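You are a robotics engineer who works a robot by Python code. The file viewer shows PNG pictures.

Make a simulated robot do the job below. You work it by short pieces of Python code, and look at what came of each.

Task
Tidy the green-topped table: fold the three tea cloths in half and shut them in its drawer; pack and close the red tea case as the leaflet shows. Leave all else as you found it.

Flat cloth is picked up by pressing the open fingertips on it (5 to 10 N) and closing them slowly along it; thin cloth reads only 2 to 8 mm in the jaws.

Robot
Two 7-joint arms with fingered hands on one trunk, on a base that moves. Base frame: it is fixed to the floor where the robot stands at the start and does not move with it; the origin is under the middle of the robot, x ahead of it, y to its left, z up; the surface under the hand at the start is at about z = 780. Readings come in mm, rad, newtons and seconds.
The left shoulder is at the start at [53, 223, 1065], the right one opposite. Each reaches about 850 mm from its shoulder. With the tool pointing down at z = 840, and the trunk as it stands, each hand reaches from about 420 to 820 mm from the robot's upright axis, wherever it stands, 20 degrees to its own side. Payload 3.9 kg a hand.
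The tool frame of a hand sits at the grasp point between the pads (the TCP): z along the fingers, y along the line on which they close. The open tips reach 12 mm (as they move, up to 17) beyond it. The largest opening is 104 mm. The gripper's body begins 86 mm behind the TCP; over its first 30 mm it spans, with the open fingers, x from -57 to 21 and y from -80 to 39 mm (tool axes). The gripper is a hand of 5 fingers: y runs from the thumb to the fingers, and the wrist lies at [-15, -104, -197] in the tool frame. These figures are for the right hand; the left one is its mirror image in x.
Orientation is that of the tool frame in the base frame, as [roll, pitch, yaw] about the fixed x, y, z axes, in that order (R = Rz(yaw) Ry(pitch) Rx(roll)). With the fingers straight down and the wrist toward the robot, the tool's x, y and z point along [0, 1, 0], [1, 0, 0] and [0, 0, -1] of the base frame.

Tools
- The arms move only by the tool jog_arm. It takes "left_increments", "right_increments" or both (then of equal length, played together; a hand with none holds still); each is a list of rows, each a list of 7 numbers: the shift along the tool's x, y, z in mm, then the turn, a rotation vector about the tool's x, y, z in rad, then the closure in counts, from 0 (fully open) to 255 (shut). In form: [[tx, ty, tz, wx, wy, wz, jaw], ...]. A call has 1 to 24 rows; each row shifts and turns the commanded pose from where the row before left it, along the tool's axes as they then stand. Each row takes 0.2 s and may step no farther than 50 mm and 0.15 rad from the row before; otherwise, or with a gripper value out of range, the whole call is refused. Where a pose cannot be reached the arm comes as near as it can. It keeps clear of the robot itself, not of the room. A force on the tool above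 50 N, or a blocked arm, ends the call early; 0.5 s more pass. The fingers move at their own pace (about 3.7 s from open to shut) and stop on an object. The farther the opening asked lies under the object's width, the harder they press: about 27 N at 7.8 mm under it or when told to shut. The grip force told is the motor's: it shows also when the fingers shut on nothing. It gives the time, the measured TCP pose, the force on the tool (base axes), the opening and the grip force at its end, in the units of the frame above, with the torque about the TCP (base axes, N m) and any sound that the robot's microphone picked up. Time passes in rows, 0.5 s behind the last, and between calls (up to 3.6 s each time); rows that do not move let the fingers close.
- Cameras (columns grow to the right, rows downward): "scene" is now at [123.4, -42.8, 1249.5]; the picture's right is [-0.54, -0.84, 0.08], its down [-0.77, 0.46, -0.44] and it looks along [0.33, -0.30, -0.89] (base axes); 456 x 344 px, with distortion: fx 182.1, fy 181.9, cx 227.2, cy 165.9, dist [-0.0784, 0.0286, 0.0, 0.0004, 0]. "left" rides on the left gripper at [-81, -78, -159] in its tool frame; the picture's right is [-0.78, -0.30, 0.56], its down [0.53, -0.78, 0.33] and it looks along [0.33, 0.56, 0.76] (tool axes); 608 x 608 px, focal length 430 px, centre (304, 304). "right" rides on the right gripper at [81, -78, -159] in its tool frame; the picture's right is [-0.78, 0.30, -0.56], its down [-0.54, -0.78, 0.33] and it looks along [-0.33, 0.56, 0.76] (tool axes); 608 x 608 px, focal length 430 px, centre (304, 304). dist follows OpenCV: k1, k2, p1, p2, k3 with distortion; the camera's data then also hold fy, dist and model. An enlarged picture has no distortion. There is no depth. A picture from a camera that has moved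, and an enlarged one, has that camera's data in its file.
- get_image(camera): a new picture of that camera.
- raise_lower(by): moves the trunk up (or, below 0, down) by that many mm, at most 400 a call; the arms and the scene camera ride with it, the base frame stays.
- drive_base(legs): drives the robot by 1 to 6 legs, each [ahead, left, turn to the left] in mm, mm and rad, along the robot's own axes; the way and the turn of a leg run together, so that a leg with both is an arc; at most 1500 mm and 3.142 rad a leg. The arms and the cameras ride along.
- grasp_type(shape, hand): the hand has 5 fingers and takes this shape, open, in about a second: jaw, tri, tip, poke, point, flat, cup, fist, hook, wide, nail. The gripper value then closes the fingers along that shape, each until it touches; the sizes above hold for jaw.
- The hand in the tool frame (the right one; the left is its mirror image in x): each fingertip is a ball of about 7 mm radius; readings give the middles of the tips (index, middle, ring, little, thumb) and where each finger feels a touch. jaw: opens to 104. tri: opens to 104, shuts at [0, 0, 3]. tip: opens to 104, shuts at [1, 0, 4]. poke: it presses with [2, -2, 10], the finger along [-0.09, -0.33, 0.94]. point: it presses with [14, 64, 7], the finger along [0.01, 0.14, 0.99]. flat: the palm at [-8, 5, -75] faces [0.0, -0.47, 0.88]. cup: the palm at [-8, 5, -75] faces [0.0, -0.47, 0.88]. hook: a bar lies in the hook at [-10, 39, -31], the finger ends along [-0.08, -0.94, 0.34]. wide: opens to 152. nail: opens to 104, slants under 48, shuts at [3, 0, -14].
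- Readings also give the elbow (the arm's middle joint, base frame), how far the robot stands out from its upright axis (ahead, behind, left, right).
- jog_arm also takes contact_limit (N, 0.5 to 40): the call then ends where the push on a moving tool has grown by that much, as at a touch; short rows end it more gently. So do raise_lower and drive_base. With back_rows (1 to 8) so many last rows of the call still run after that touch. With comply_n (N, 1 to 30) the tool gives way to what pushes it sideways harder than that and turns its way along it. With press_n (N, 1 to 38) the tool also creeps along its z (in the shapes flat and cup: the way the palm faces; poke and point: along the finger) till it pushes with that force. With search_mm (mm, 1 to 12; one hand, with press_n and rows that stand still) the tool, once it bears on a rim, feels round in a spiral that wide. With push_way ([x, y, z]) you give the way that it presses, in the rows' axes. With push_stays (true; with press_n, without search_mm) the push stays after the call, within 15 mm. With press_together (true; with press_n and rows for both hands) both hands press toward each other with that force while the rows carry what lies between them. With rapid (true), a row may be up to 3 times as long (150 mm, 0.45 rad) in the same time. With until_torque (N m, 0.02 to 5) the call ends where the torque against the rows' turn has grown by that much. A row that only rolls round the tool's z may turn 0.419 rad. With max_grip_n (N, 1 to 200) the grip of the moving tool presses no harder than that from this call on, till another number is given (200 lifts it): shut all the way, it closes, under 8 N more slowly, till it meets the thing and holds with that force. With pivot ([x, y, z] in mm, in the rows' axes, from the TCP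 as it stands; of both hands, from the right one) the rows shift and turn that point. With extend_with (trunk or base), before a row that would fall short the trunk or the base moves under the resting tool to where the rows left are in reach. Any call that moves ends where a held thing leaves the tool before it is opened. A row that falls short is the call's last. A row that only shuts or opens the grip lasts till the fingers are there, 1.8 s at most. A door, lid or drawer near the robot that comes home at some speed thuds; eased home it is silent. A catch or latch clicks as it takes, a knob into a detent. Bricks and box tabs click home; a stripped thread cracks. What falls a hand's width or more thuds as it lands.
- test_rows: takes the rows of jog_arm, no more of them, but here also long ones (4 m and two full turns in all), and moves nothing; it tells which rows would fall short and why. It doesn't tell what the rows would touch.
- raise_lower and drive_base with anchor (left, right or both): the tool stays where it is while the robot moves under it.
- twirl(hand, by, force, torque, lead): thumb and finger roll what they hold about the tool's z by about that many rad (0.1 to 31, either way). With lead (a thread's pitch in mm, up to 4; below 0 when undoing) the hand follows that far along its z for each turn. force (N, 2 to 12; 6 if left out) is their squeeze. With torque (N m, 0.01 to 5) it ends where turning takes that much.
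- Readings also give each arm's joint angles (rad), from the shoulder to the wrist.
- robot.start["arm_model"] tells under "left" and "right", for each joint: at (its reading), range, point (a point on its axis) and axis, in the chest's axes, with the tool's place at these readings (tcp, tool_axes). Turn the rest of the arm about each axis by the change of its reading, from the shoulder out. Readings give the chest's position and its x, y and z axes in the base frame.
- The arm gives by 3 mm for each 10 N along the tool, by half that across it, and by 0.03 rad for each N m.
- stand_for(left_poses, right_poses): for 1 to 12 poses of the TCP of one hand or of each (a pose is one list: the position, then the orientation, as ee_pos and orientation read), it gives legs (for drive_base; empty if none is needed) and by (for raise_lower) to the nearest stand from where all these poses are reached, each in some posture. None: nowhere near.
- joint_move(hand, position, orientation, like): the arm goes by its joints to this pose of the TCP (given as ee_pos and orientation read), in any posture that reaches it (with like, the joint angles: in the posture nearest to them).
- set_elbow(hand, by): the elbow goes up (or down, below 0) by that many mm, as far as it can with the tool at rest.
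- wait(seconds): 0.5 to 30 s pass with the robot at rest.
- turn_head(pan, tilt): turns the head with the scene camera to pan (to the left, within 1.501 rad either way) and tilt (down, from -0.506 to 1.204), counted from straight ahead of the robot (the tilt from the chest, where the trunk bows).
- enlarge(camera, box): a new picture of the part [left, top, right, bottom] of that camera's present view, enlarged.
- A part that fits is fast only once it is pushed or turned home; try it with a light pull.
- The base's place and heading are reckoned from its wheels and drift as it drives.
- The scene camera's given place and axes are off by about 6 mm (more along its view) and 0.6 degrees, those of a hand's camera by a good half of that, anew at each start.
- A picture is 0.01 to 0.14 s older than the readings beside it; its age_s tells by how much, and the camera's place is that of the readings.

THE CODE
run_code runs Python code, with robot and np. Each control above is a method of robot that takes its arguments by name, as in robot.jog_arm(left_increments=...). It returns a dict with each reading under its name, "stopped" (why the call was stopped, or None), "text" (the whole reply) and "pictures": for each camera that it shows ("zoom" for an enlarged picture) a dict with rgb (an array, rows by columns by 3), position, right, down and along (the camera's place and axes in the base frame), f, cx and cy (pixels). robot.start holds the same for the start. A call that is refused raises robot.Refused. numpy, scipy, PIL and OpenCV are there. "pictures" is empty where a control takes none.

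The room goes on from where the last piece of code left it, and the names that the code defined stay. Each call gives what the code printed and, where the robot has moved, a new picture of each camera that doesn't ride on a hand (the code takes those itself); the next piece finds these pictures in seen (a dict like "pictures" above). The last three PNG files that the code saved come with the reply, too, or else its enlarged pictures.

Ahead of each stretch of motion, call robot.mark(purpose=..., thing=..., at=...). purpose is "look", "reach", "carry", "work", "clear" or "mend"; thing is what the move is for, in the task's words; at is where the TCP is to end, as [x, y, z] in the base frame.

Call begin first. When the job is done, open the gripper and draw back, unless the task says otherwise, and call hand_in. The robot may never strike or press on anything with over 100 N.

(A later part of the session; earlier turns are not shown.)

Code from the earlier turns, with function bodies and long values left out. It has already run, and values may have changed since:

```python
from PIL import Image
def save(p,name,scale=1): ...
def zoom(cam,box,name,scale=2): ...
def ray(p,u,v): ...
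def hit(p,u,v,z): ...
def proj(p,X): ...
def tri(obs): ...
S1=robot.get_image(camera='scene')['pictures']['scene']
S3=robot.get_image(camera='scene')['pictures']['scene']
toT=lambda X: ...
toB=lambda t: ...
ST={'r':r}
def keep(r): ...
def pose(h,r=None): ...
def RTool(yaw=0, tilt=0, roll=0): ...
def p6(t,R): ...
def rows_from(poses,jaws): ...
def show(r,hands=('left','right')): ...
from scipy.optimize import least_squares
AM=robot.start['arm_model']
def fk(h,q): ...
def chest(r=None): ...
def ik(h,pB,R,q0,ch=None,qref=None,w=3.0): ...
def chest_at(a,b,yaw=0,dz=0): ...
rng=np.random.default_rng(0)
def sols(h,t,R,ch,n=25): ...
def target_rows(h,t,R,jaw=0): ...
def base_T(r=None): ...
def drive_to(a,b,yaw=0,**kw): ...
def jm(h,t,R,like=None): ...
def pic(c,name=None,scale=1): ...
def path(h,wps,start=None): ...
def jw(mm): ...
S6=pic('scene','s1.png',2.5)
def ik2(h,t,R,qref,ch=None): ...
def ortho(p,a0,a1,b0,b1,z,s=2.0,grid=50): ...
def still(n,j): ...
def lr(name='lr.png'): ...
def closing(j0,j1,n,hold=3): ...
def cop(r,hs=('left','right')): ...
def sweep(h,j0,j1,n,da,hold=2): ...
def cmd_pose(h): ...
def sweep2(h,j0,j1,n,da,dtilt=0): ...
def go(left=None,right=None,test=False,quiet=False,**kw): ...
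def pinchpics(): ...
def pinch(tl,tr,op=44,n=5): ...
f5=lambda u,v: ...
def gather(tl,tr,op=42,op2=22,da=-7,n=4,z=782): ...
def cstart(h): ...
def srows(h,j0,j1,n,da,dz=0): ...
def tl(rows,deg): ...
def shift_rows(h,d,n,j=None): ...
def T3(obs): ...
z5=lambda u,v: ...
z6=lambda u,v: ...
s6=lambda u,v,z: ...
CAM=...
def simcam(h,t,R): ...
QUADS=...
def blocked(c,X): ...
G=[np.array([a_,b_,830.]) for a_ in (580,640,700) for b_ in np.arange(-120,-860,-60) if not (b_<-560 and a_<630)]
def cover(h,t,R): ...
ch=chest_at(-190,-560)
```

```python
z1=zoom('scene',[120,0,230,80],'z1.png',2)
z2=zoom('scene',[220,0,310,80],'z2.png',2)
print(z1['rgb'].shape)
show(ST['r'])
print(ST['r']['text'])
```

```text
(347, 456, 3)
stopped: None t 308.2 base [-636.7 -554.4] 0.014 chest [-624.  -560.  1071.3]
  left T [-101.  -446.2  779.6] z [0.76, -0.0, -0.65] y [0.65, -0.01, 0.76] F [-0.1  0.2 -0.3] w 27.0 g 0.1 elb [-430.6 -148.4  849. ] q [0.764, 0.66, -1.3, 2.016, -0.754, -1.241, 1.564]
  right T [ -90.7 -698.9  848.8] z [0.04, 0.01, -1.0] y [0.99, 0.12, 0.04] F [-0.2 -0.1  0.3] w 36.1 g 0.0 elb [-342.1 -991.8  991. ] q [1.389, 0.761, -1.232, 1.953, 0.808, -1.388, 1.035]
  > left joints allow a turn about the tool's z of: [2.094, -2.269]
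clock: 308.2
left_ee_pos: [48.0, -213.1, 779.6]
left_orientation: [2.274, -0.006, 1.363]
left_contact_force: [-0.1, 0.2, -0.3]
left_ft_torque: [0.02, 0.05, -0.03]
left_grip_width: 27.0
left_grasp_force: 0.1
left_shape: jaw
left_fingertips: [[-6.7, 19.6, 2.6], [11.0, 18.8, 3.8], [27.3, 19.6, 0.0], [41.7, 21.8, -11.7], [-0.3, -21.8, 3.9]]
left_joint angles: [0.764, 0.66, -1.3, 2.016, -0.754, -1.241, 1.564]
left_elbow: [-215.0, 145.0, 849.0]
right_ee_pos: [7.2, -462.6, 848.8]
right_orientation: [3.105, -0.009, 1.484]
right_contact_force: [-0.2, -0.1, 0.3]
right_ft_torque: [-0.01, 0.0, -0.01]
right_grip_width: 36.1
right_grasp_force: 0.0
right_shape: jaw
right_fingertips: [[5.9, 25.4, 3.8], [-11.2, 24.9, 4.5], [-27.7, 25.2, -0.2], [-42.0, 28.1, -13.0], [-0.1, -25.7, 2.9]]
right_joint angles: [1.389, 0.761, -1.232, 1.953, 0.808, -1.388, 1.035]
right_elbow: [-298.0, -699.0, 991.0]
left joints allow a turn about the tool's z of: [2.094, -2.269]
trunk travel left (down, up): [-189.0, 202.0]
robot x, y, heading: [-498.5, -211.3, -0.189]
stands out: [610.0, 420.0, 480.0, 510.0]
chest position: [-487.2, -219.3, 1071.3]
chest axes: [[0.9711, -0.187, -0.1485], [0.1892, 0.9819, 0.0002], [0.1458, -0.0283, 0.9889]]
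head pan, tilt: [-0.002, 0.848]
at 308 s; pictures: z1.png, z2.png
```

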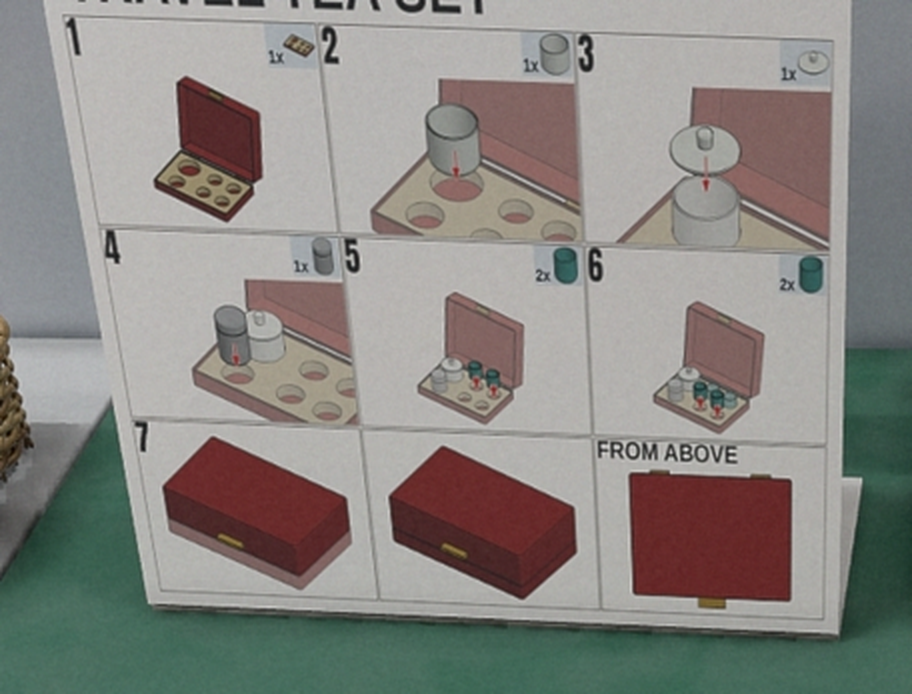

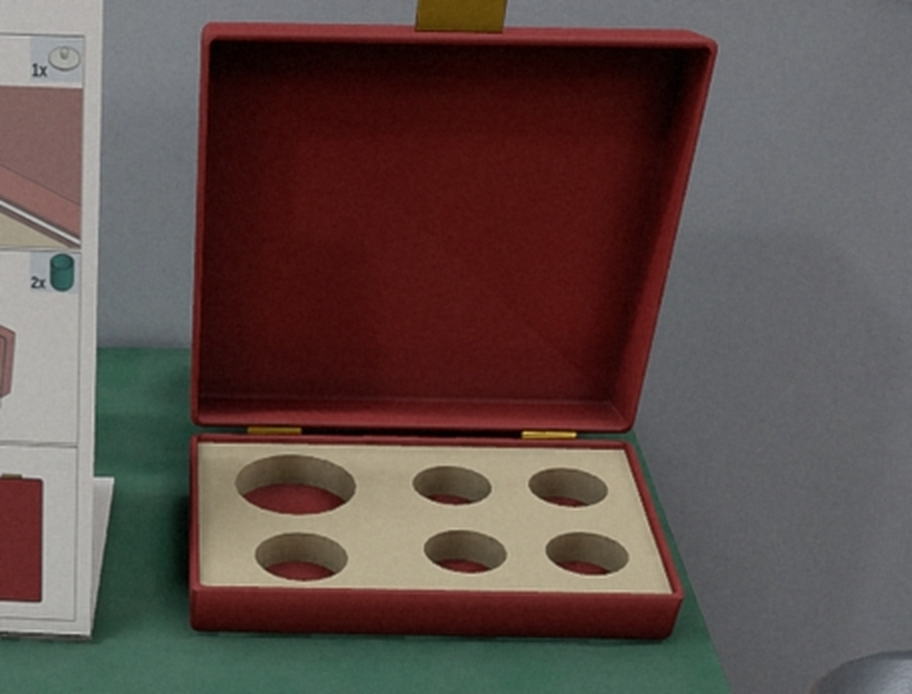

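```python
print(np.array(G).shape, np.array(G).min(0), np.array(G).max(0)); print(QUADS)
print(AM['right'])
print(CAM)
```

```text
(34, 3) [ 580. -840.  830.] [ 700. -120.  830.]
[array([[ 360.,  -88.,  780.],
       [ 343., -516.,  780.],
       [ 490., -520., 1045.],
       [ 505.,  -95., 1045.]]), array([[ 518., -575.,  820.],
       [ 518., -860.,  820.],
       [ 580., -866.,  992.],
       [ 580., -575.,  992.]]), array([[ 585., -575.,  796.],
       [ 585., -860.,  796.],
       [ 646., -866.,  968.],
       [ 646., -575.,  968.]]), array([[ 580., -575.,  992.],
       [ 580., -866.,  992.],
       [ 646., -866.,  968.],
       [ 646., -575.,  968.]]), array([[ 518., -575.,  820.],
       [ 585., -575.,  796.],
       [ 646., -575.,  968.],
       [ 580., -575.,  992.]])]
{'at': [-0.15987, 1.03533, 1.22295, 2.42356, 1.51547, -1.92492, 0.36128], 'range': [[-1.15192, 2.96706], [-0.40143, 2.56563], [-2.56563, 2.56563], [0.03491, 2.51327], [-2.86234, 2.86234], [-2.00713, 2.00713], [-3.00197, 3.00197]], 'point': [[39.3, -151.3, 0.9], [39.3, -220.8, 1.0], [31.3, -305.5, -48.3], [22.0, -512.5, -148.5], [63.4, -498.7, -59.9], [138.8, -430.1, 118.7], [178.1, -430.2, 80.1]], 'axis': [[-0.0003, -1.0, 0.0021], [-0.9873, 0.0006, 0.1586], [-0.0812, -0.8611, -0.502], [-0.8818, -0.1727, 0.4389], [0.3668, 0.3339, 0.8683], [0.2473, -0.9348, 0.255], [0.7139, -0.0021, -0.7002]], 'slides': [False, False, False, False, False, False, False], 'tcp': [271.4, -415.6, -60.9], 'tool_axes': [[0.0002, 1.0, -0.0028], [0.9889, 0.0002, 0.1488], [0.1488, -0.0028, -0.9889]]}
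{'right': (array([  81.,  -78., -159.]), array([[-0.8,  0.3, -0.6],
       [-0.5, -0.8,  0.3],
       [-0.3,  0.6,  0.8]])), 'left': (array([ -81.,  -78., -159.]), array([[-0.8, -0.3,  0.6],
       [ 0.5, -0.8,  0.3],
       [ 0.3,  0.6,  0.8]]))}
at 308 s; pictures: none, as the robot has not moved
```

```python
ch=chest_at(-190,-560,0,180)
q0=np.array(ST['r']['right_joint angles'])
res=[]
rng2=np.random.default_rng(1)
import time; t0=time.time()
for i in range(900):
    t=np.array([rng2.uniform(480,680),rng2.uniform(-750,-300),rng2.uniform(1080,1250)])
    ang=(rng2.uniform(-20,50),rng2.uniform(-30,30),rng2.uniform(-30,30))
    R=RTool(*ang)
    c=cover('right',t,R)
    if c.sum()<20: continue
    q,e,pts=ik2('right',t,R,[1.8,.3,-.9,.8,1.2,-1.5,.6],ch)
    if e<1.5: res.append((c.sum(),t.round(),np.round(ang),q.round(2),c))
    if time.time()-t0>50: break
res.sort(key=lambda x:-x[0])
for r in res[:8]: print(r[0],r[1],r[2],r[3],''.join(map(str,r[4])))
print(np.array(G)[:,:2].tolist())
```

```text
24 [ 521. -611. 1184.] [42. 12.  9.] [ 1.6  0.2 -0.8  0.9  1.3 -1.2 -0.2] 1111111111111111000001111111100000
23 [ 512. -551. 1155.] [24. -7. 11.] [ 1.8 -0.1 -1.   0.3  1.2 -1.3  0. ] 1111111111111111000001111111000000
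23 [ 556. -626. 1120.] [48. 10. -2.] [ 1.6  0.1 -0.9  0.6  1.3 -1.1 -0.5] 1111111111111111000001111111000000
23 [ 497. -542. 1191.] [31. 10. 17.] [ 1.6  0.2 -0.9  1.   1.2 -1.2  0.3] 1111111111111111000001111111000000
23 [ 504. -406. 1240.] [34. 14.  4.] [ 1.9 -0.2 -1.   0.5  1.1 -1.1  0.2] 0111111011111111000001111111110000
23 [ 531. -625. 1155.] [17. -5. 27.] [ 1.7  0.1 -0.8  0.5  1.3 -1.3  0.1] 1111111111111111000001111111000000
22 [ 496. -583. 1149.] [16. -9. 14.] [ 1.7  0.1 -1.   0.7  1.2 -1.4  0.3] 0111111111111111000001111111000000
22 [ 522. -521. 1134.] [24.  5. 11.] [ 1.6  0.  -1.   0.8  1.1 -1.1  0.3] 0111111111111111000001111111000000
[[580.0, -120.0], [580.0, -180.0], [580.0, -240.0], [580.0, -300.0], [580.0, -360.0], [580.0, -420.0], [580.0, -480.0], [580.0, -540.0], [640.0, -120.0], [640.0, -180.0], [640.0, -240.0], [640.0, -300.0], [640.0, -360.0], [640.0, -420.0], [640.0, -480.0], [640.0, -540.0], [640.0, -600.0], [640.0, -660.0], [640.0, -720.0], [640.0, -780.0], [640.0, -840.0], [700.0, -120.0], [700.0, -180.0], [700.0, -240.0], [700.0, -300.0], [700.0, -360.0], [700.0, -420.0], [700.0, -480.0], [700.0, -540.0], [700.0, -600.0], [700.0, -660.0], [700.0, -720.0], [700.0, -780.0], [700.0, -840.0]]
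at 308 s; pictures: none, as the robot has not moved
```

```python
robot.mark(purpose='reach',thing='red tea case and its parts',at=toB([355,-700,1030]).tolist())
r=keep(robot.raise_lower(by=180)); show(r)
pa=pic('scene','a.png',2)
r=drive_to(-190,-560,0); show(r)
pb=pic('scene','b.png',2)
pr=pic('right','r.png',1)
```

```text
stopped: None t 311.0 base [-636.7 -554.4] 0.014 chest [-666.4 -560.9 1255.3]
  left T [-100.8 -446.6  958.9] z [0.76, 0.0, -0.65] y [0.65, -0.01, 0.76] F [-0.5  0.1 -0.3] w 27.0 g 0.0 elb [-562.6 -261.3  944. ] q [0.166, 0.262, -0.571, 1.864, -0.805, -0.703, 1.049]
  right T [ -90.8 -699.3 1028.1] z [0.04, 0.01, -1.0] y [0.99, 0.12, 0.04] F [ 0.1 -0.4  0.6] w 36.1 g 0.1 elb [-380.6 -943.6 1107. ] q [0.976, 0.569, -0.852, 1.778, 0.641, -1.489, 0.744]
stopped: None t 314.5 base [-186.  -566.9] 0.003 chest [-212.8 -569.2 1255.3]
  left T [ 354.3 -463.   959.5] z [0.76, -0.01, -0.65] y [0.65, -0.02, 0.76] F [-0.3  0.3  0. ] w 27.0 g 0.0 elb [-105.2 -271.4  944. ] q [0.168, 0.264, -0.572, 1.866, -0.803, -0.707, 1.047]
  right T [ 360.7 -716.2 1028.3] z [0.04, 0.01, -1.0] y [0.99, 0.1, 0.04] F [-0.  -0.4  0.3] w 36.1 g 0.0 elb [  67.2 -956.7 1107. ] q [0.977, 0.569, -0.852, 1.778, 0.642, -1.491, 0.744]
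at 314 s; pictures: scene, a.png, b.png, r.png
```

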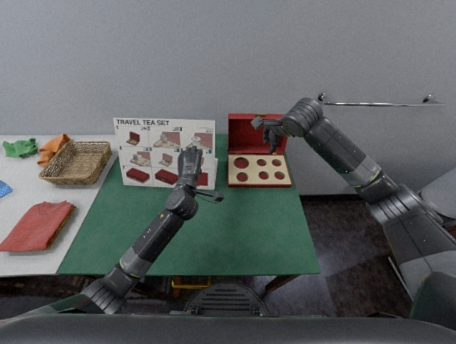

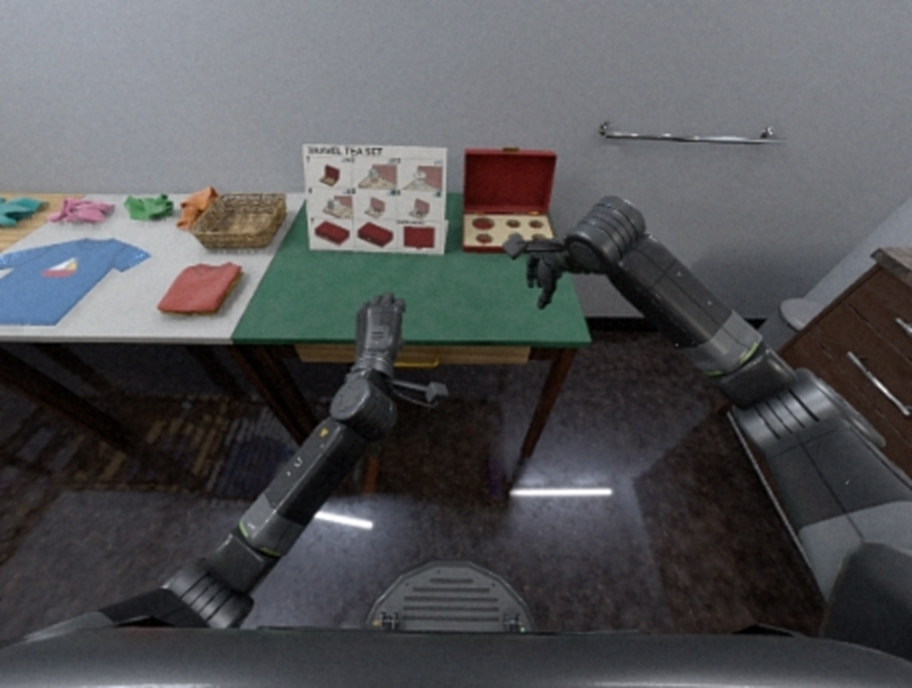

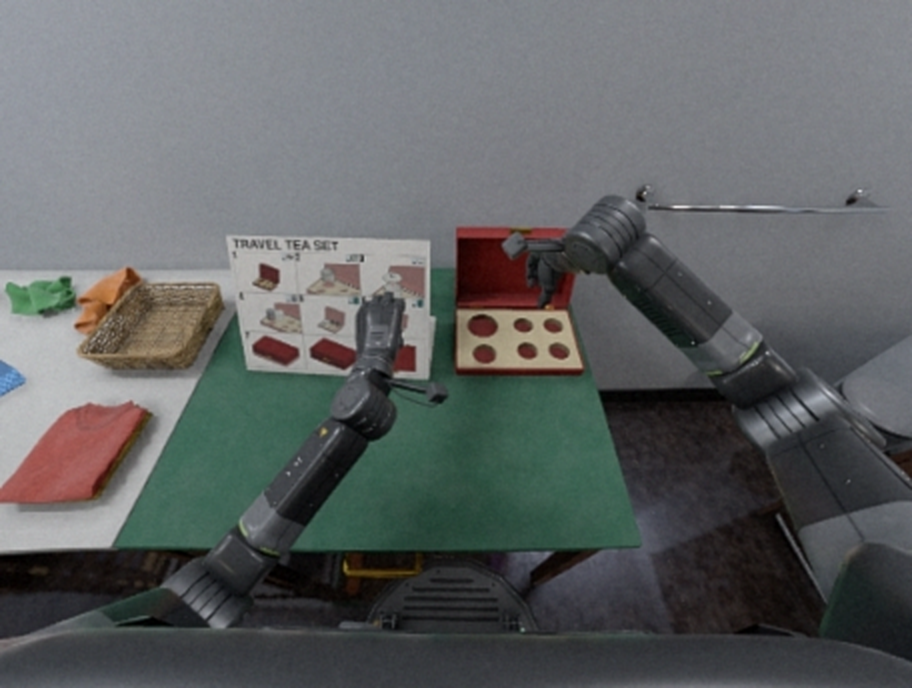

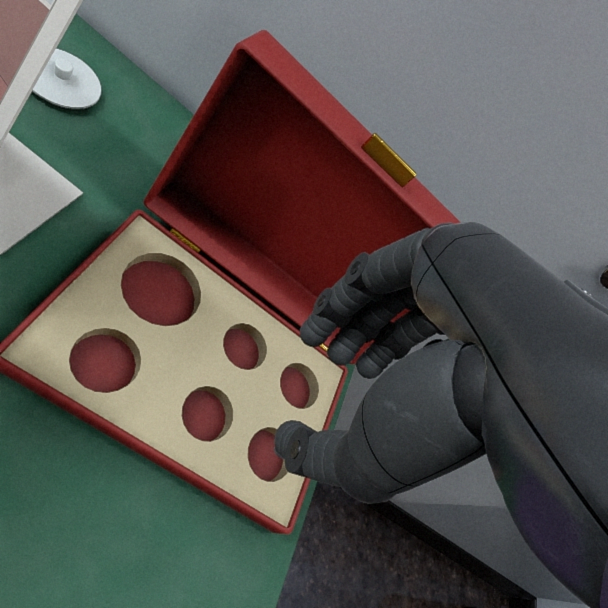

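```python
prc=pr; psc=pb
ch=chest()
res=[];t0=time.time()
for i in range(3000):
    t=np.array([rng2.uniform(470,640),rng2.uniform(-700,-400),rng2.uniform(1090,1250)])
    ang=(rng2.uniform(0,55),rng2.uniform(-25,30),rng2.uniform(-20,30))
    R=RTool(*ang)
    c=cover('right',t,R)
    if c.sum()<21: continue
    q,e,pts=ik2('right',t,R,[1.6,.3,-.9,.8,1.2,-1.3,.3],ch)
    if e<1.5 and q[3]>0.4: res.append((c.sum(),t.round(),np.round(ang),q.round(2),c,toT(simcam('right',t,R)['position']).round()))
    if time.time()-t0>50: break
res.sort(key=lambda x:-x[0])
for r in res[:10]: print(r[0],r[1],r[2],r[3],''.join(map(str,r[4])),r[5])
```

```text
24 [ 504. -579. 1212.] [30. 11. 20.] [ 1.6  0.1 -0.8  0.7  1.3 -1.1  0. ] 1111111111111111000001111111100000 [ 396. -609. 1372.]
23 [ 510. -519. 1175.] [24. 14. 15.] [ 1.5  0.  -1.   0.8  1.1 -1.   0.3] 0111111111111111000001111111100000 [ 389. -526. 1327.]
23 [ 492. -611. 1165.] [34.  2. 14.] [ 1.6  0.1 -0.9  0.5  1.3 -1.3 -0.2] 1111111111111111000001111111000000 [ 399. -624. 1335.]
23 [ 509. -559. 1228.] [38. 18. 25.] [ 1.6  0.1 -0.7  0.5  1.4 -1.1 -0.1] 1111111111111111000001111111000000 [ 400. -619. 1378.]
23 [ 506. -641. 1190.] [29.  6. 15.] [ 1.6  0.2 -0.9  0.6  1.3 -1.2 -0.1] 0111111111111111000001111111100000 [ 403. -652. 1355.]
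23 [ 515. -543. 1205.] [22.  7. 16.] [ 1.6 -0.1 -0.9  0.5  1.2 -1.1  0.2] 0111111111111111000001111111100000 [ 412. -545. 1371.]
23 [ 500. -578. 1192.] [25.  4. 11.] [ 1.6  0.1 -0.9  0.6  1.2 -1.2  0.1] 0111111111111111000001111111100000 [ 398. -571. 1358.]
23 [ 479. -551. 1208.] [20.  2.  8.] [ 1.6  0.  -1.   0.7  1.1 -1.3  0.3] 0111111111111111000001111111100000 [ 381. -525. 1374.]
22 [ 524. -515. 1213.] [22. 15. 27.] [ 1.6 -0.  -0.9  0.6  1.2 -1.   0.3] 1111111111111110000001111111000000 [ 412. -549. 1369.]
22 [ 498. -604. 1198.] [19. 14. 25.] [ 1.4  0.3 -0.9  1.   1.1 -1.1  0.5] 0011111111111111000001111111100000 [ 384. -625. 1354.]
at 314 s; pictures: none, as the robot has not moved
```

```python
robot.mark(purpose='look',thing='pot, caddy and cups behind the leaflet',at=toB([503,-530,1175]).tolist())
r=go(right=[((420,-640,1120),RTool(15,7,8),4,None),((503,-530,1175),RTool(24,12,15),4,None)])
pr1=pic('right','r.png',2)
```

```text
stopped: None t 316.6 base [-186.  -566.9] 0.003 chest [-213.  -568.5 1255.3]
  right T [ 501.8 -529.6 1175.9] z [0.09, 0.31, -0.95] y [0.92, 0.34, 0.2] F [ 0.2 -0.7  0.5] w 36.1 g 0.1 elb [ 150.4 -780.4 1220. ] q [1.419, 0.003, -0.738, 0.829, 0.878, -1.134, 0.281]
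  > right joints allow a turn about the tool's z of: [1.047, -0.524]
at 317 s; pictures: scene, r.png
```

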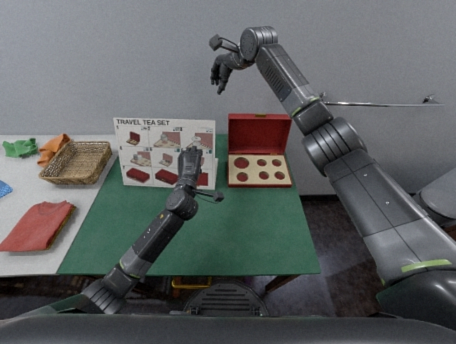

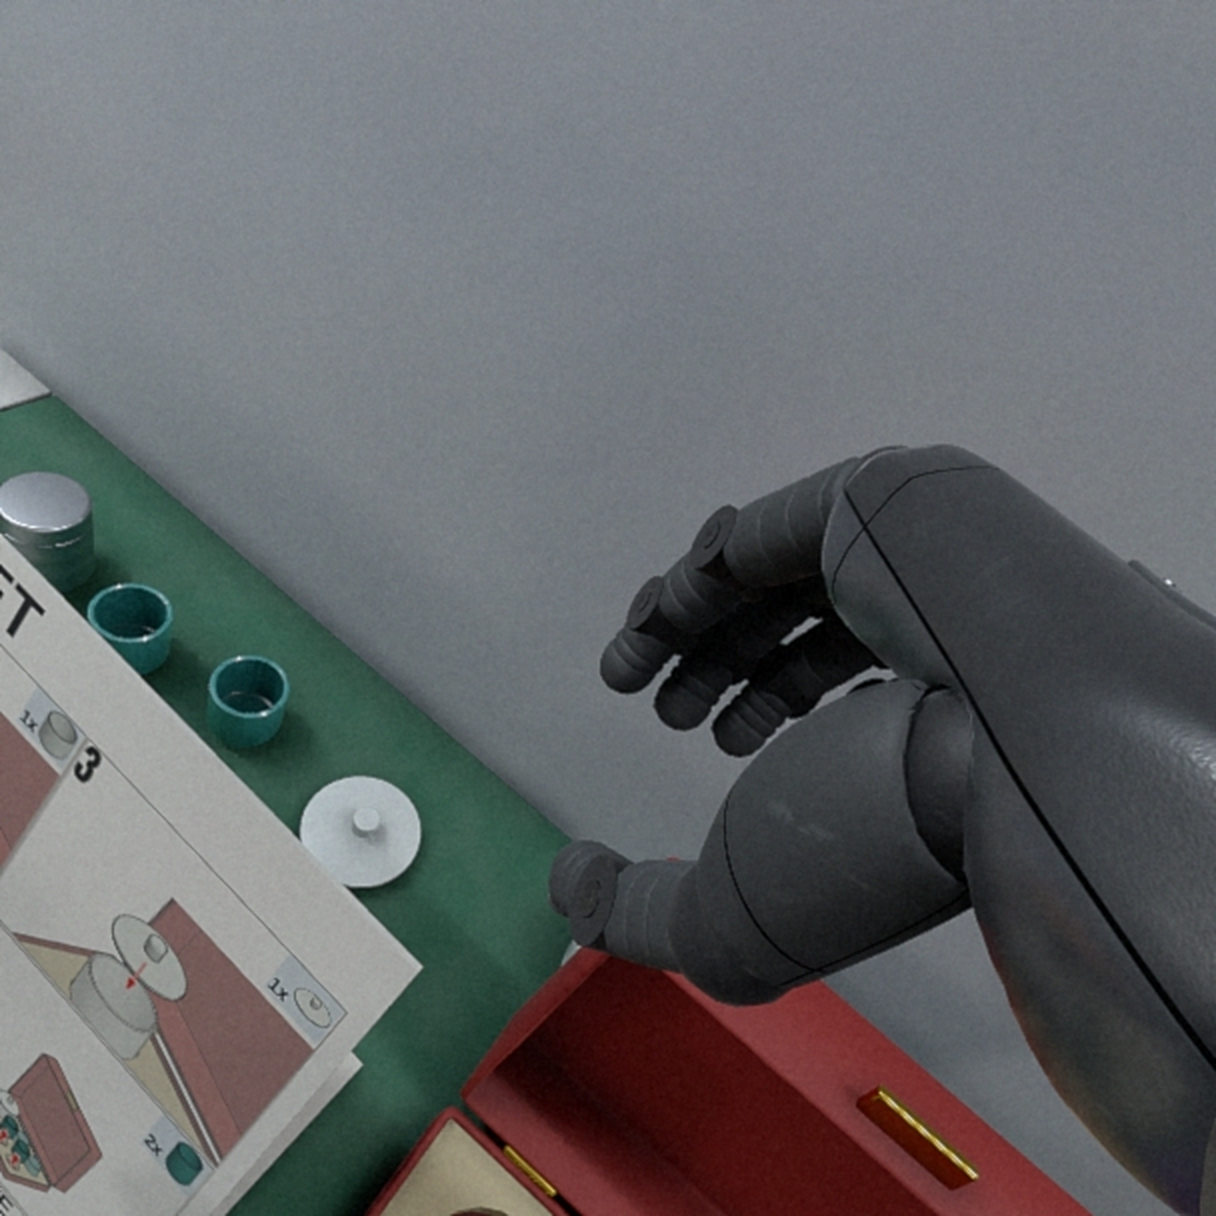

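```python
za=zoom('right',[0,220,160,380],'z1.png',2)
zb=zoom('right',[140,370,340,570],'z2.png',2)
for n,(u,v),z in [('caddy top',(45/2,502/2),850),('cupA rim',(131/2,613/2),825),('cupB rim',(249/2,686/2),825),('lid',(361/2,831/2),788),('pot edge',(572/2,948/2),835),('table back corner',(50/2,393/2),780),('back edge',(570/2,840/2),780)]:
    print(n,toT(hit(pr1,u,v,z)))
print(toT(pr1['position']))
print('lid tri',T3([(pr1,366/2,820/2),(prc,64,68)]))
```

```text
caddy top [ 618.1 -143.4  850. ]
cupA rim [ 614.6 -228.6  825. ]
cupB rim [ 632.5 -315.9  825. ]
lid [ 629.5 -428.9  788. ]
pot edge [ 644.4 -579.1  835. ]
table back corner [723.   11.6 780. ]
back edge [ 735.  -536.9  780. ]
[ 383.5 -534.7 1330.3]
lid tri ([632.1, -427.3, 798.5], [0.5, 0.5])
at 317 s; pictures: z1.png, z2.png
```

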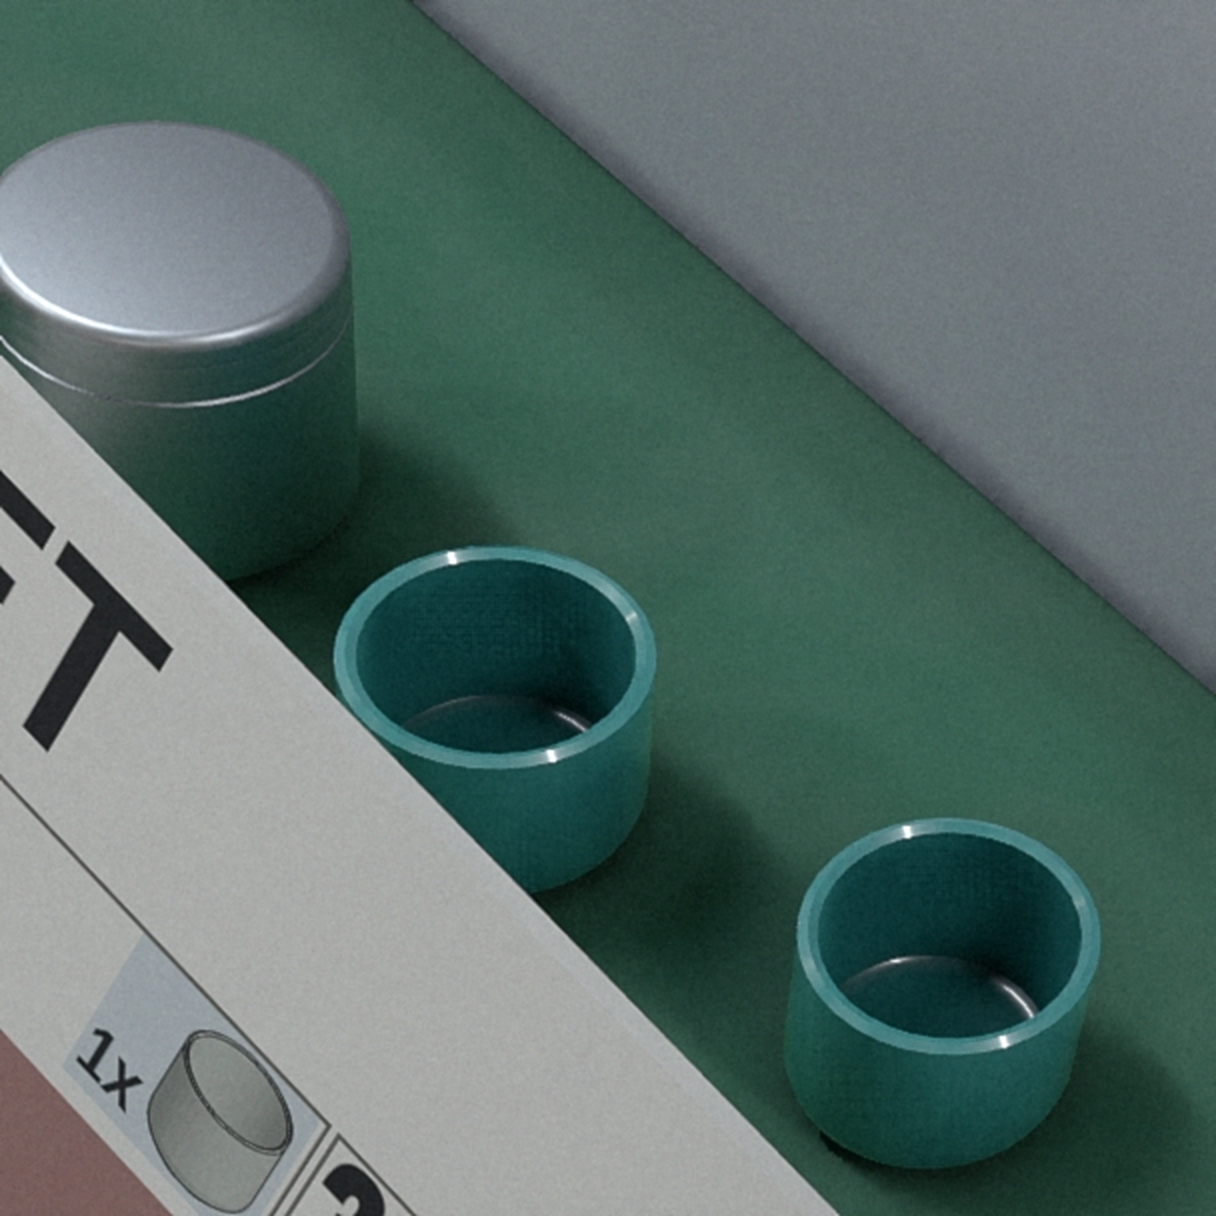

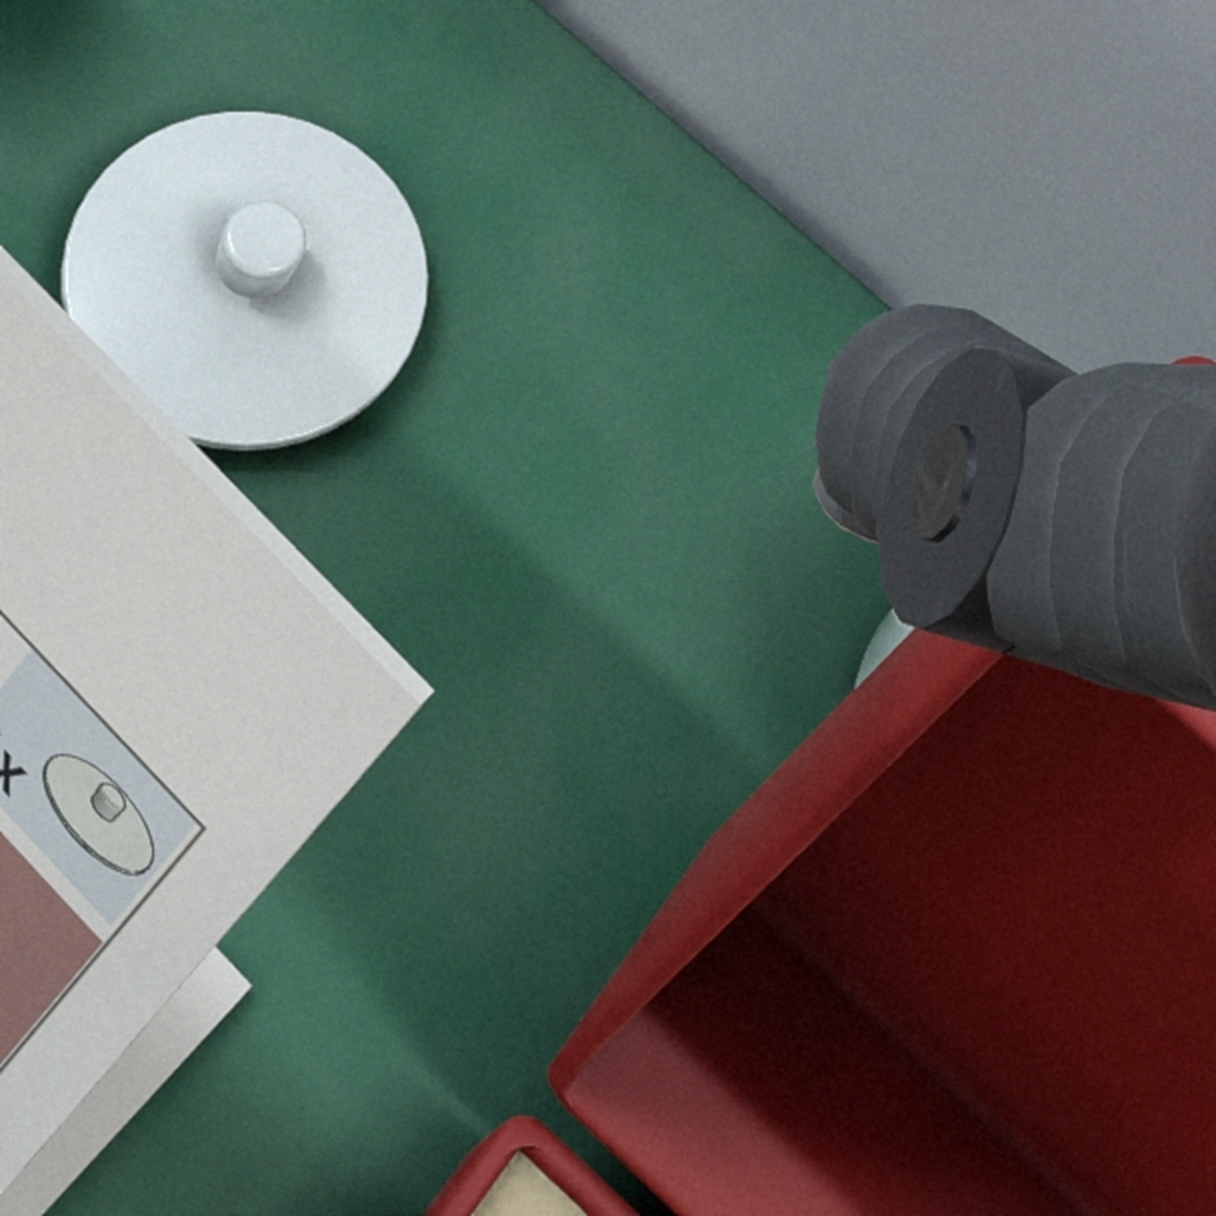

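```python
def circ(p,pts,z,sc=2.):
    P=np.array([toT(hit(p,u/sc,v/sc,z))[:2] for u,v in pts])
    f=lambda x:np.linalg.norm(P-x[:2],axis=1)-x[2]
    s=least_squares(f,np.r_[P.mean(0),25]); return s.x,np.abs(s.fun).max()
def cyl(p,top,bot,z0=780,sc=2.,h0=50,dr=0):
    def f(x):
        A=np.array([toT(hit(p,u/sc,v/sc,z0+x[3]))[:2] for u,v in top]);B=np.array([toT(hit(p,u/sc,v/sc,z0))[:2] for u,v in bot])
        return np.r_[np.linalg.norm(A-x[:2],axis=1)-x[2],np.linalg.norm(B-x[:2],axis=1)-x[2]+dr]
    c,_=circ(p,top,z0+h0,sc); s=least_squares(f,np.r_[c,h0]); return s.x,round(np.abs(s.fun).max(),2)
print('cupB',cyl(za,[(798,935),(948,818),(1101,940),(948,1054),(842,853),(1056,853),(842,1020),(1056,1022)],[(925,1167),(830,1130),(1030,1128)],dr=1))
print('cupA',cyl(za,[(335,660),(495,546),(656,658),(495,769),(382,578),(608,578),(608,737)],[(535,890),(600,866),(635,830)],dr=1))
print('caddy',cyl(za,[(160,122),(352,250),(175,348),(290,158),(30,158),(300,315),(45,315)],[(235,579),(300,560),(345,520)],dr=1,h0=65))
print('lid',circ(zb,[(62,280),(245,111),(428,280),(245,445),(116,160),(375,160),(375,396)],786))
print('knob',circ(zb,[(222,240),(265,202),(307,240),(265,278)],799))
save(prc,'c.png',2)
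Image.fromarray(ortho(prc,300,560,-900,-540,812,s=3)).save('o.png')
```

```text
cupB (array([ 636.3, -313.8,   24.1,   39. ]), np.float64(0.4))
cupA (array([ 617.4, -225.3,   24.1,   40. ]), np.float64(0.55))
caddy (array([ 621.1, -138.8,   26.2,   65. ]), np.float64(0.63))
lid (array([ 632. , -428.2,   38.6]), np.float64(0.23035984289401767))
knob (array([ 633.2, -427.7,    8.8]), np.float64(0.0920673937368015))
at 317 s; pictures: c.png, o.png
```

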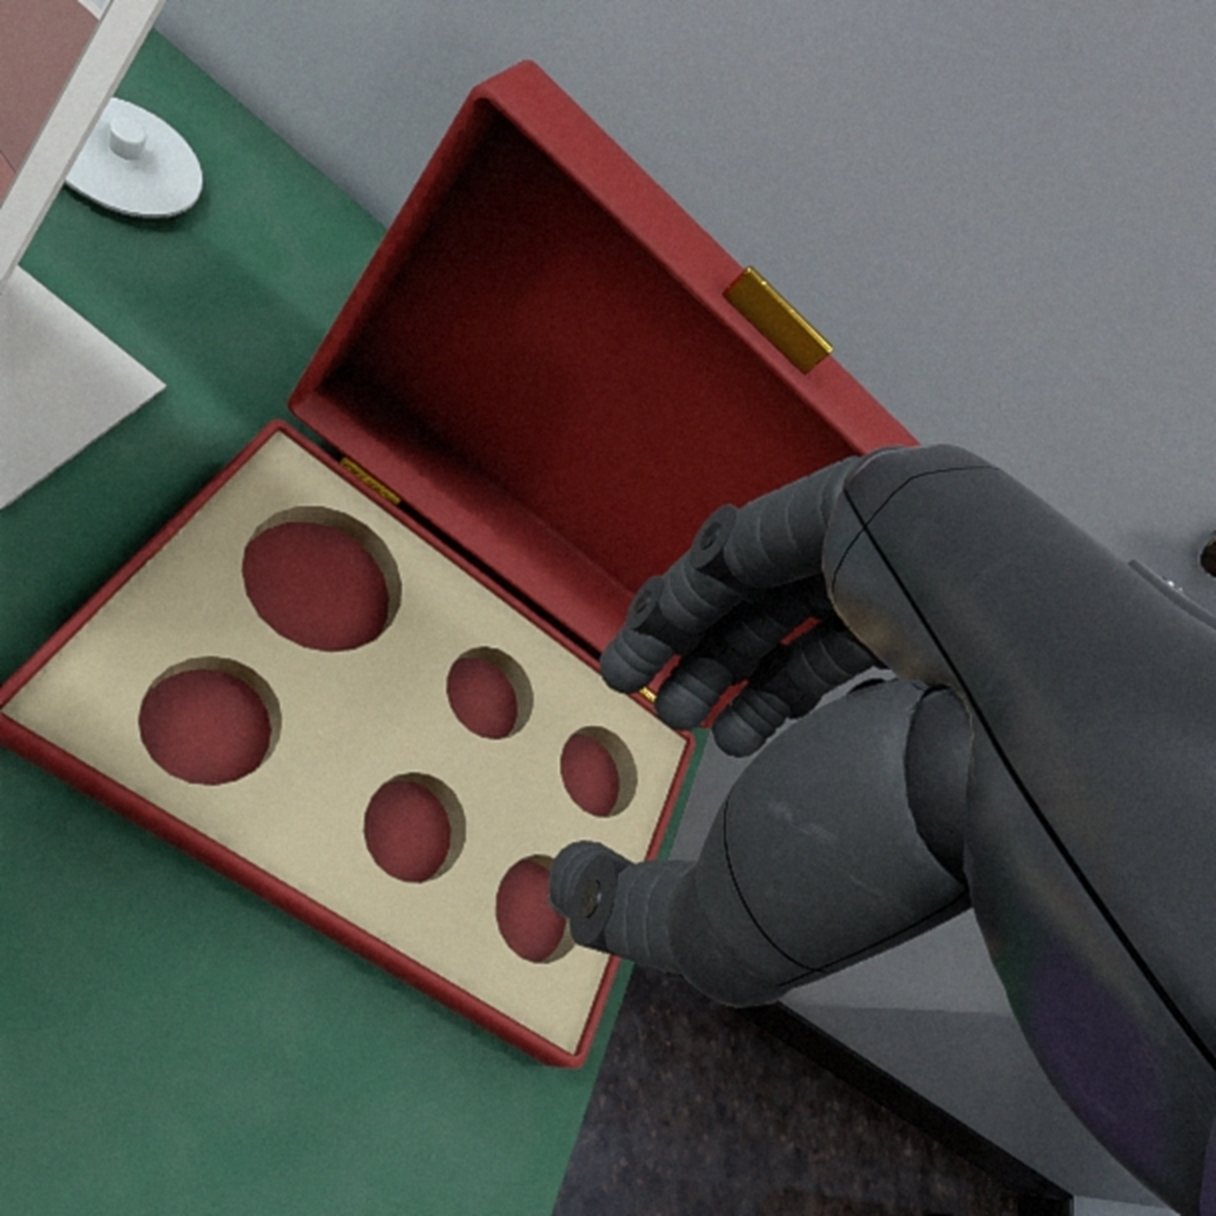

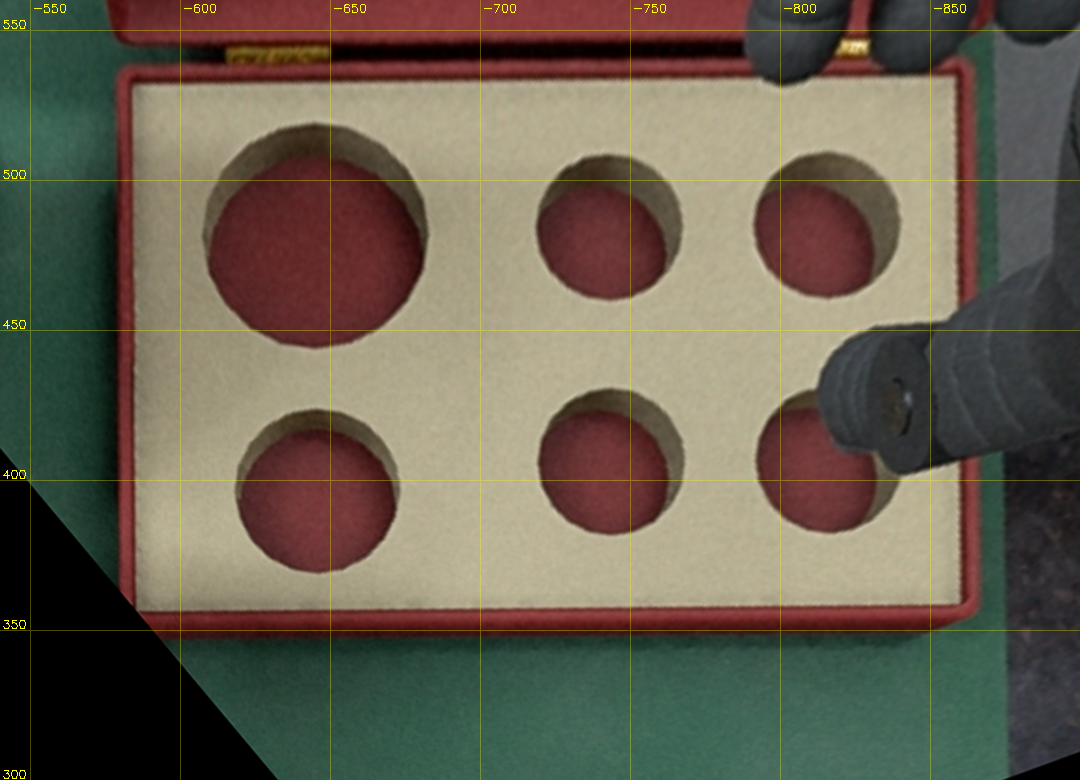

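```python
zc=zoom('scene',[220,105,305,195],'z1.png',2)
zd=zoom('right',[190,420,560,608],'z2.png',2)
psc2=pic('scene')
Image.fromarray(ortho(psc2,-60,780,-950,100,780,s=1.1)).save('o.png')
```

```text
at 317 s; pictures: z1.png, z2.png, o.png
```

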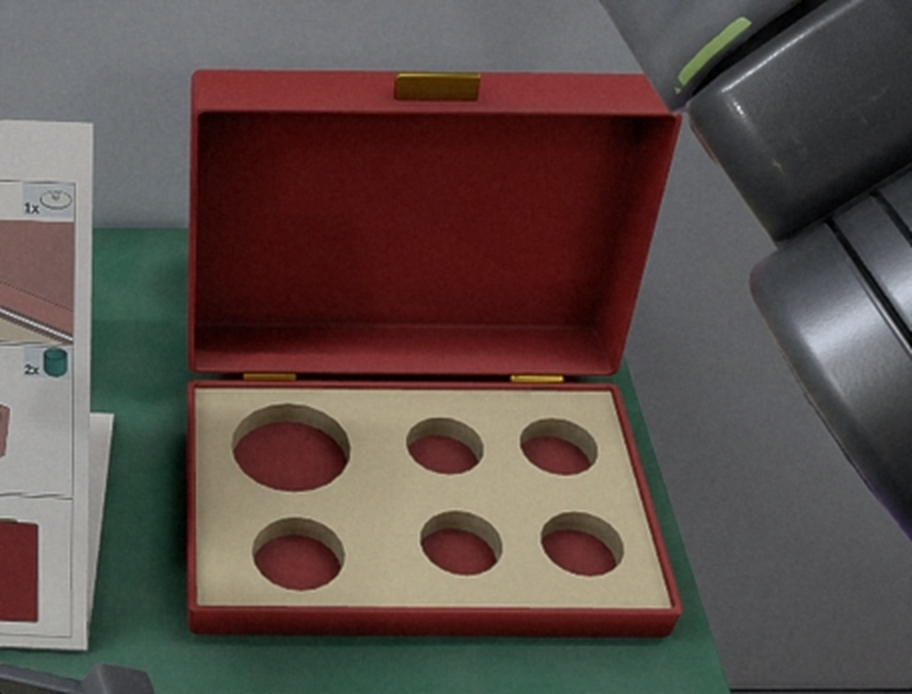

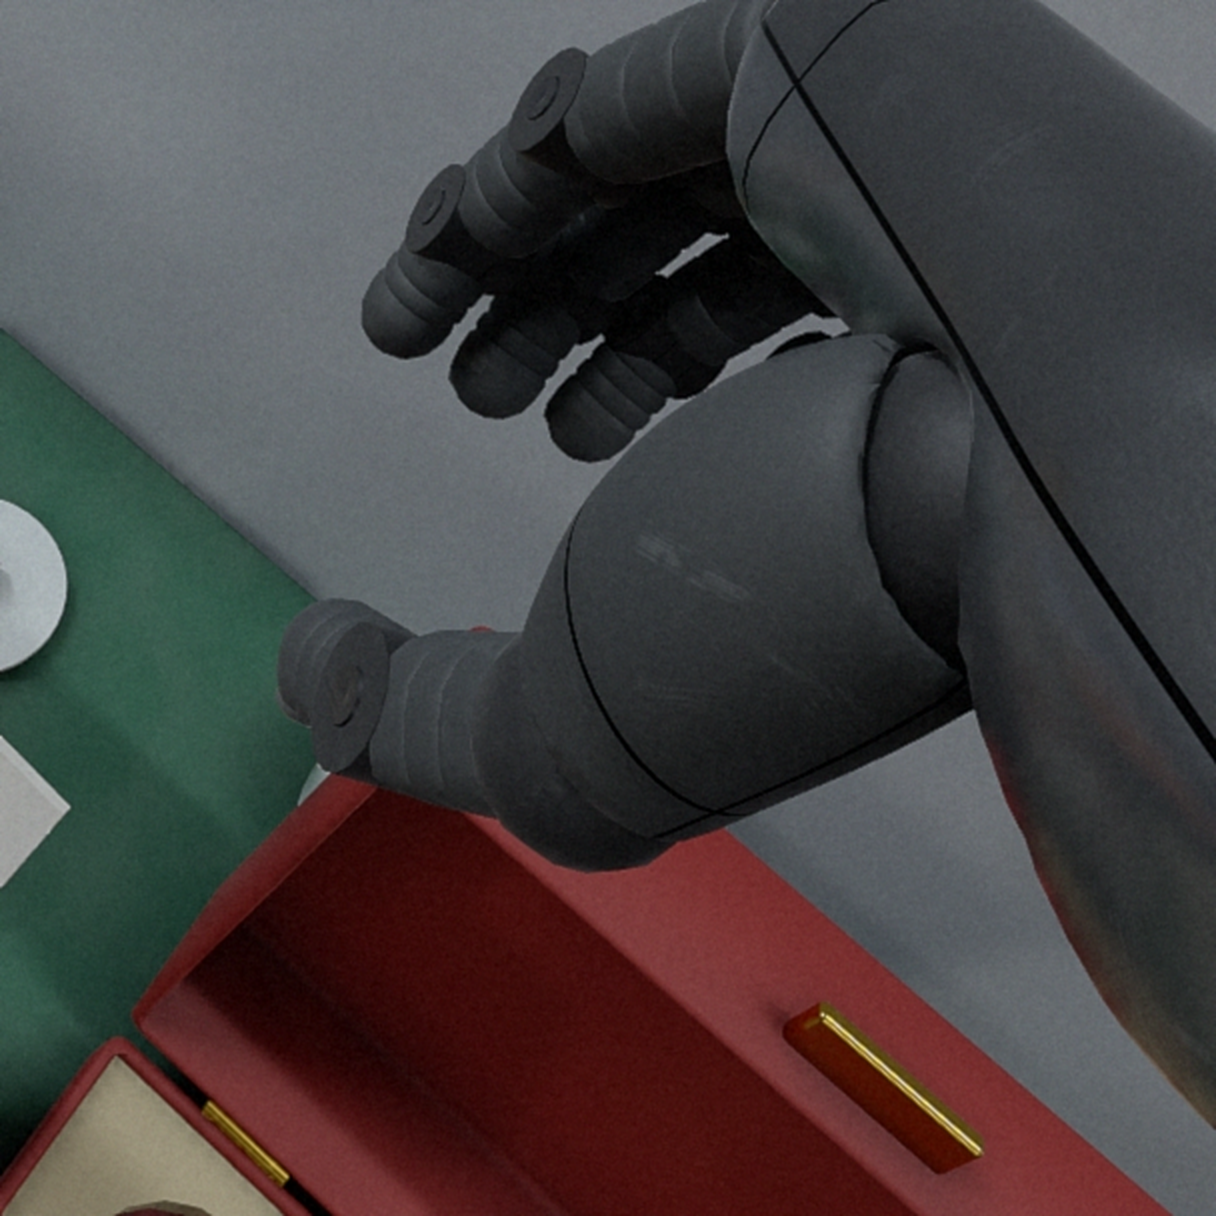

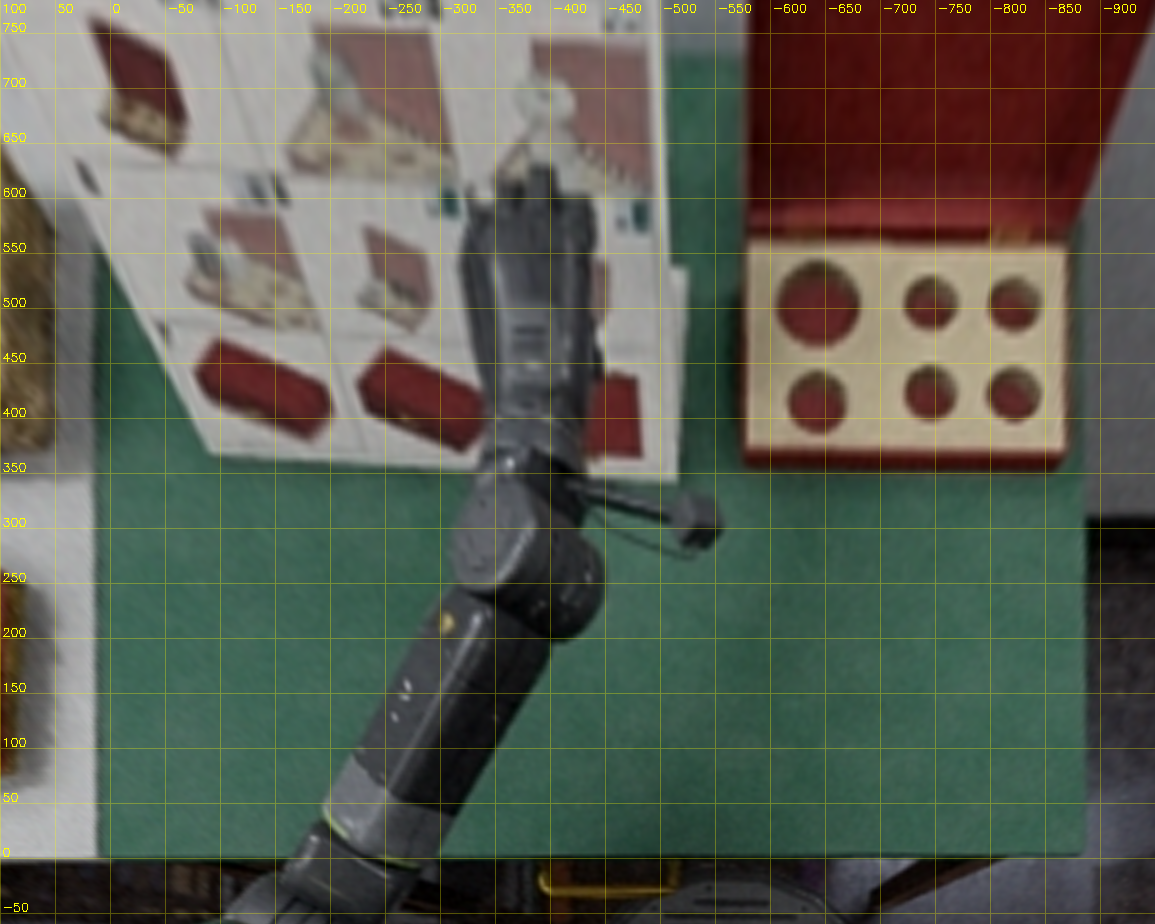

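```python
def T3s(*obs): return T3([(p,u/2,v/2) for p,u,v in obs])
print('insert BL',T3s((prc,280,432),(zd,119,1055),(zc,195,389)), T3s((prc,280,432),(zd,119,1055)))
print('insert BR',T3s((prc,690,740),(zc,611,391)))
print('insert FR',T3s((prc,575,1052),(zc,670,607)))
print('insert FL',T3s((prc,5,715),(zc,198,605)))
print('hinge L',T3s((prc,343,461),(zd,206,1107),(zc,244,376)),T3s((prc,400,500),(zd,288,1179),(zc,296,376)))
print('tab top L',T3s((prc,750,268),(zd,823,1008),(zc,396,75)),T3s((prc,750,268),(zd,823,1008)))
print('tab top R',T3s((prc,831,350),(zd,982,1152),(zc,480,75)),T3s((prc,831,350),(zd,982,1152)))
print('tab base L',T3s((prc,724,293),(zd,783,1030),(zc,395,99)))
print('tab base R',T3s((prc,808,374),(zd,942,1174),(zc,478,100)))
print('lid top back L',T3s((prc,530,61),(zd,484,628),(zc,195,70)))
print('lid top front L',T3s((prc,473,92),(zc,192,108)))
print('lid low front L',T3s((prc,289,404),(zd,133,1015),(zc,189,368)))
print('leaf top R',T3s((zb,433,690),(zc,92,123)))
print('foot back R',T3s((zb,251,986),(zc,112,414),(prc,165,386)))
print('pot edge',toT(hit(zb,858/2,690/2,835)),toT(hit(zb,895/2,610/2,835)),toT(hit(zb,875/2,640/2,835)))
```

```text
insert BL ([541.7, -582.3, 797.2], [0.4, 2.4, 2.7]) ([540.5, -583.7, 800.3], [0.8, 0.8])
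insert BR ([545.9, -865.5, 794.1], [4.8, 4.8])
insert FR ([361.1, -860.8, 800.9], [5.0, 5.0])
insert FL ([360.6, -582.5, 798.6], [3.0, 3.0])
hinge L ([546.6, -614.9, 804.6], [0.4, 2.0, 2.3]) ([548.6, -649.7, 804.0], [1.3, 2.2, 2.5])
tab top L ([600.2, -698.4, 1004.9], [2.3, 1.6, 3.7]) ([599.4, -698.3, 1008.0], [0.1, 0.1])
tab top R ([599.1, -747.1, 1005.4], [2.2, 1.7, 3.5]) ([598.2, -746.4, 1008.6], [0.4, 0.4])
tab base L ([597.3, -698.4, 990.3], [2.6, 1.1, 3.4])
tab base R ([596.1, -748.0, 991.1], [2.9, 1.4, 4.1])
lid top back L ([636.1, -579.4, 983.0], [1.0, 0.6, 1.4])
lid top front L ([584.2, -576.9, 988.3], [0.6, 0.6])
lid low front L ([550.3, -577.8, 808.8], [0.7, 1.8, 2.2])
leaf top R ([495.8, -524.8, 1040.0], [0.7, 0.7])
foot back R ([534.3, -525.8, 779.6], [2.2, 2.5, 0.6])
pot edge [ 631.2 -581.   835. ] [ 649.  -577.6  835. ] [ 641.3 -578.   835. ]
at 317 s; pictures: none, as the robot has not moved
```

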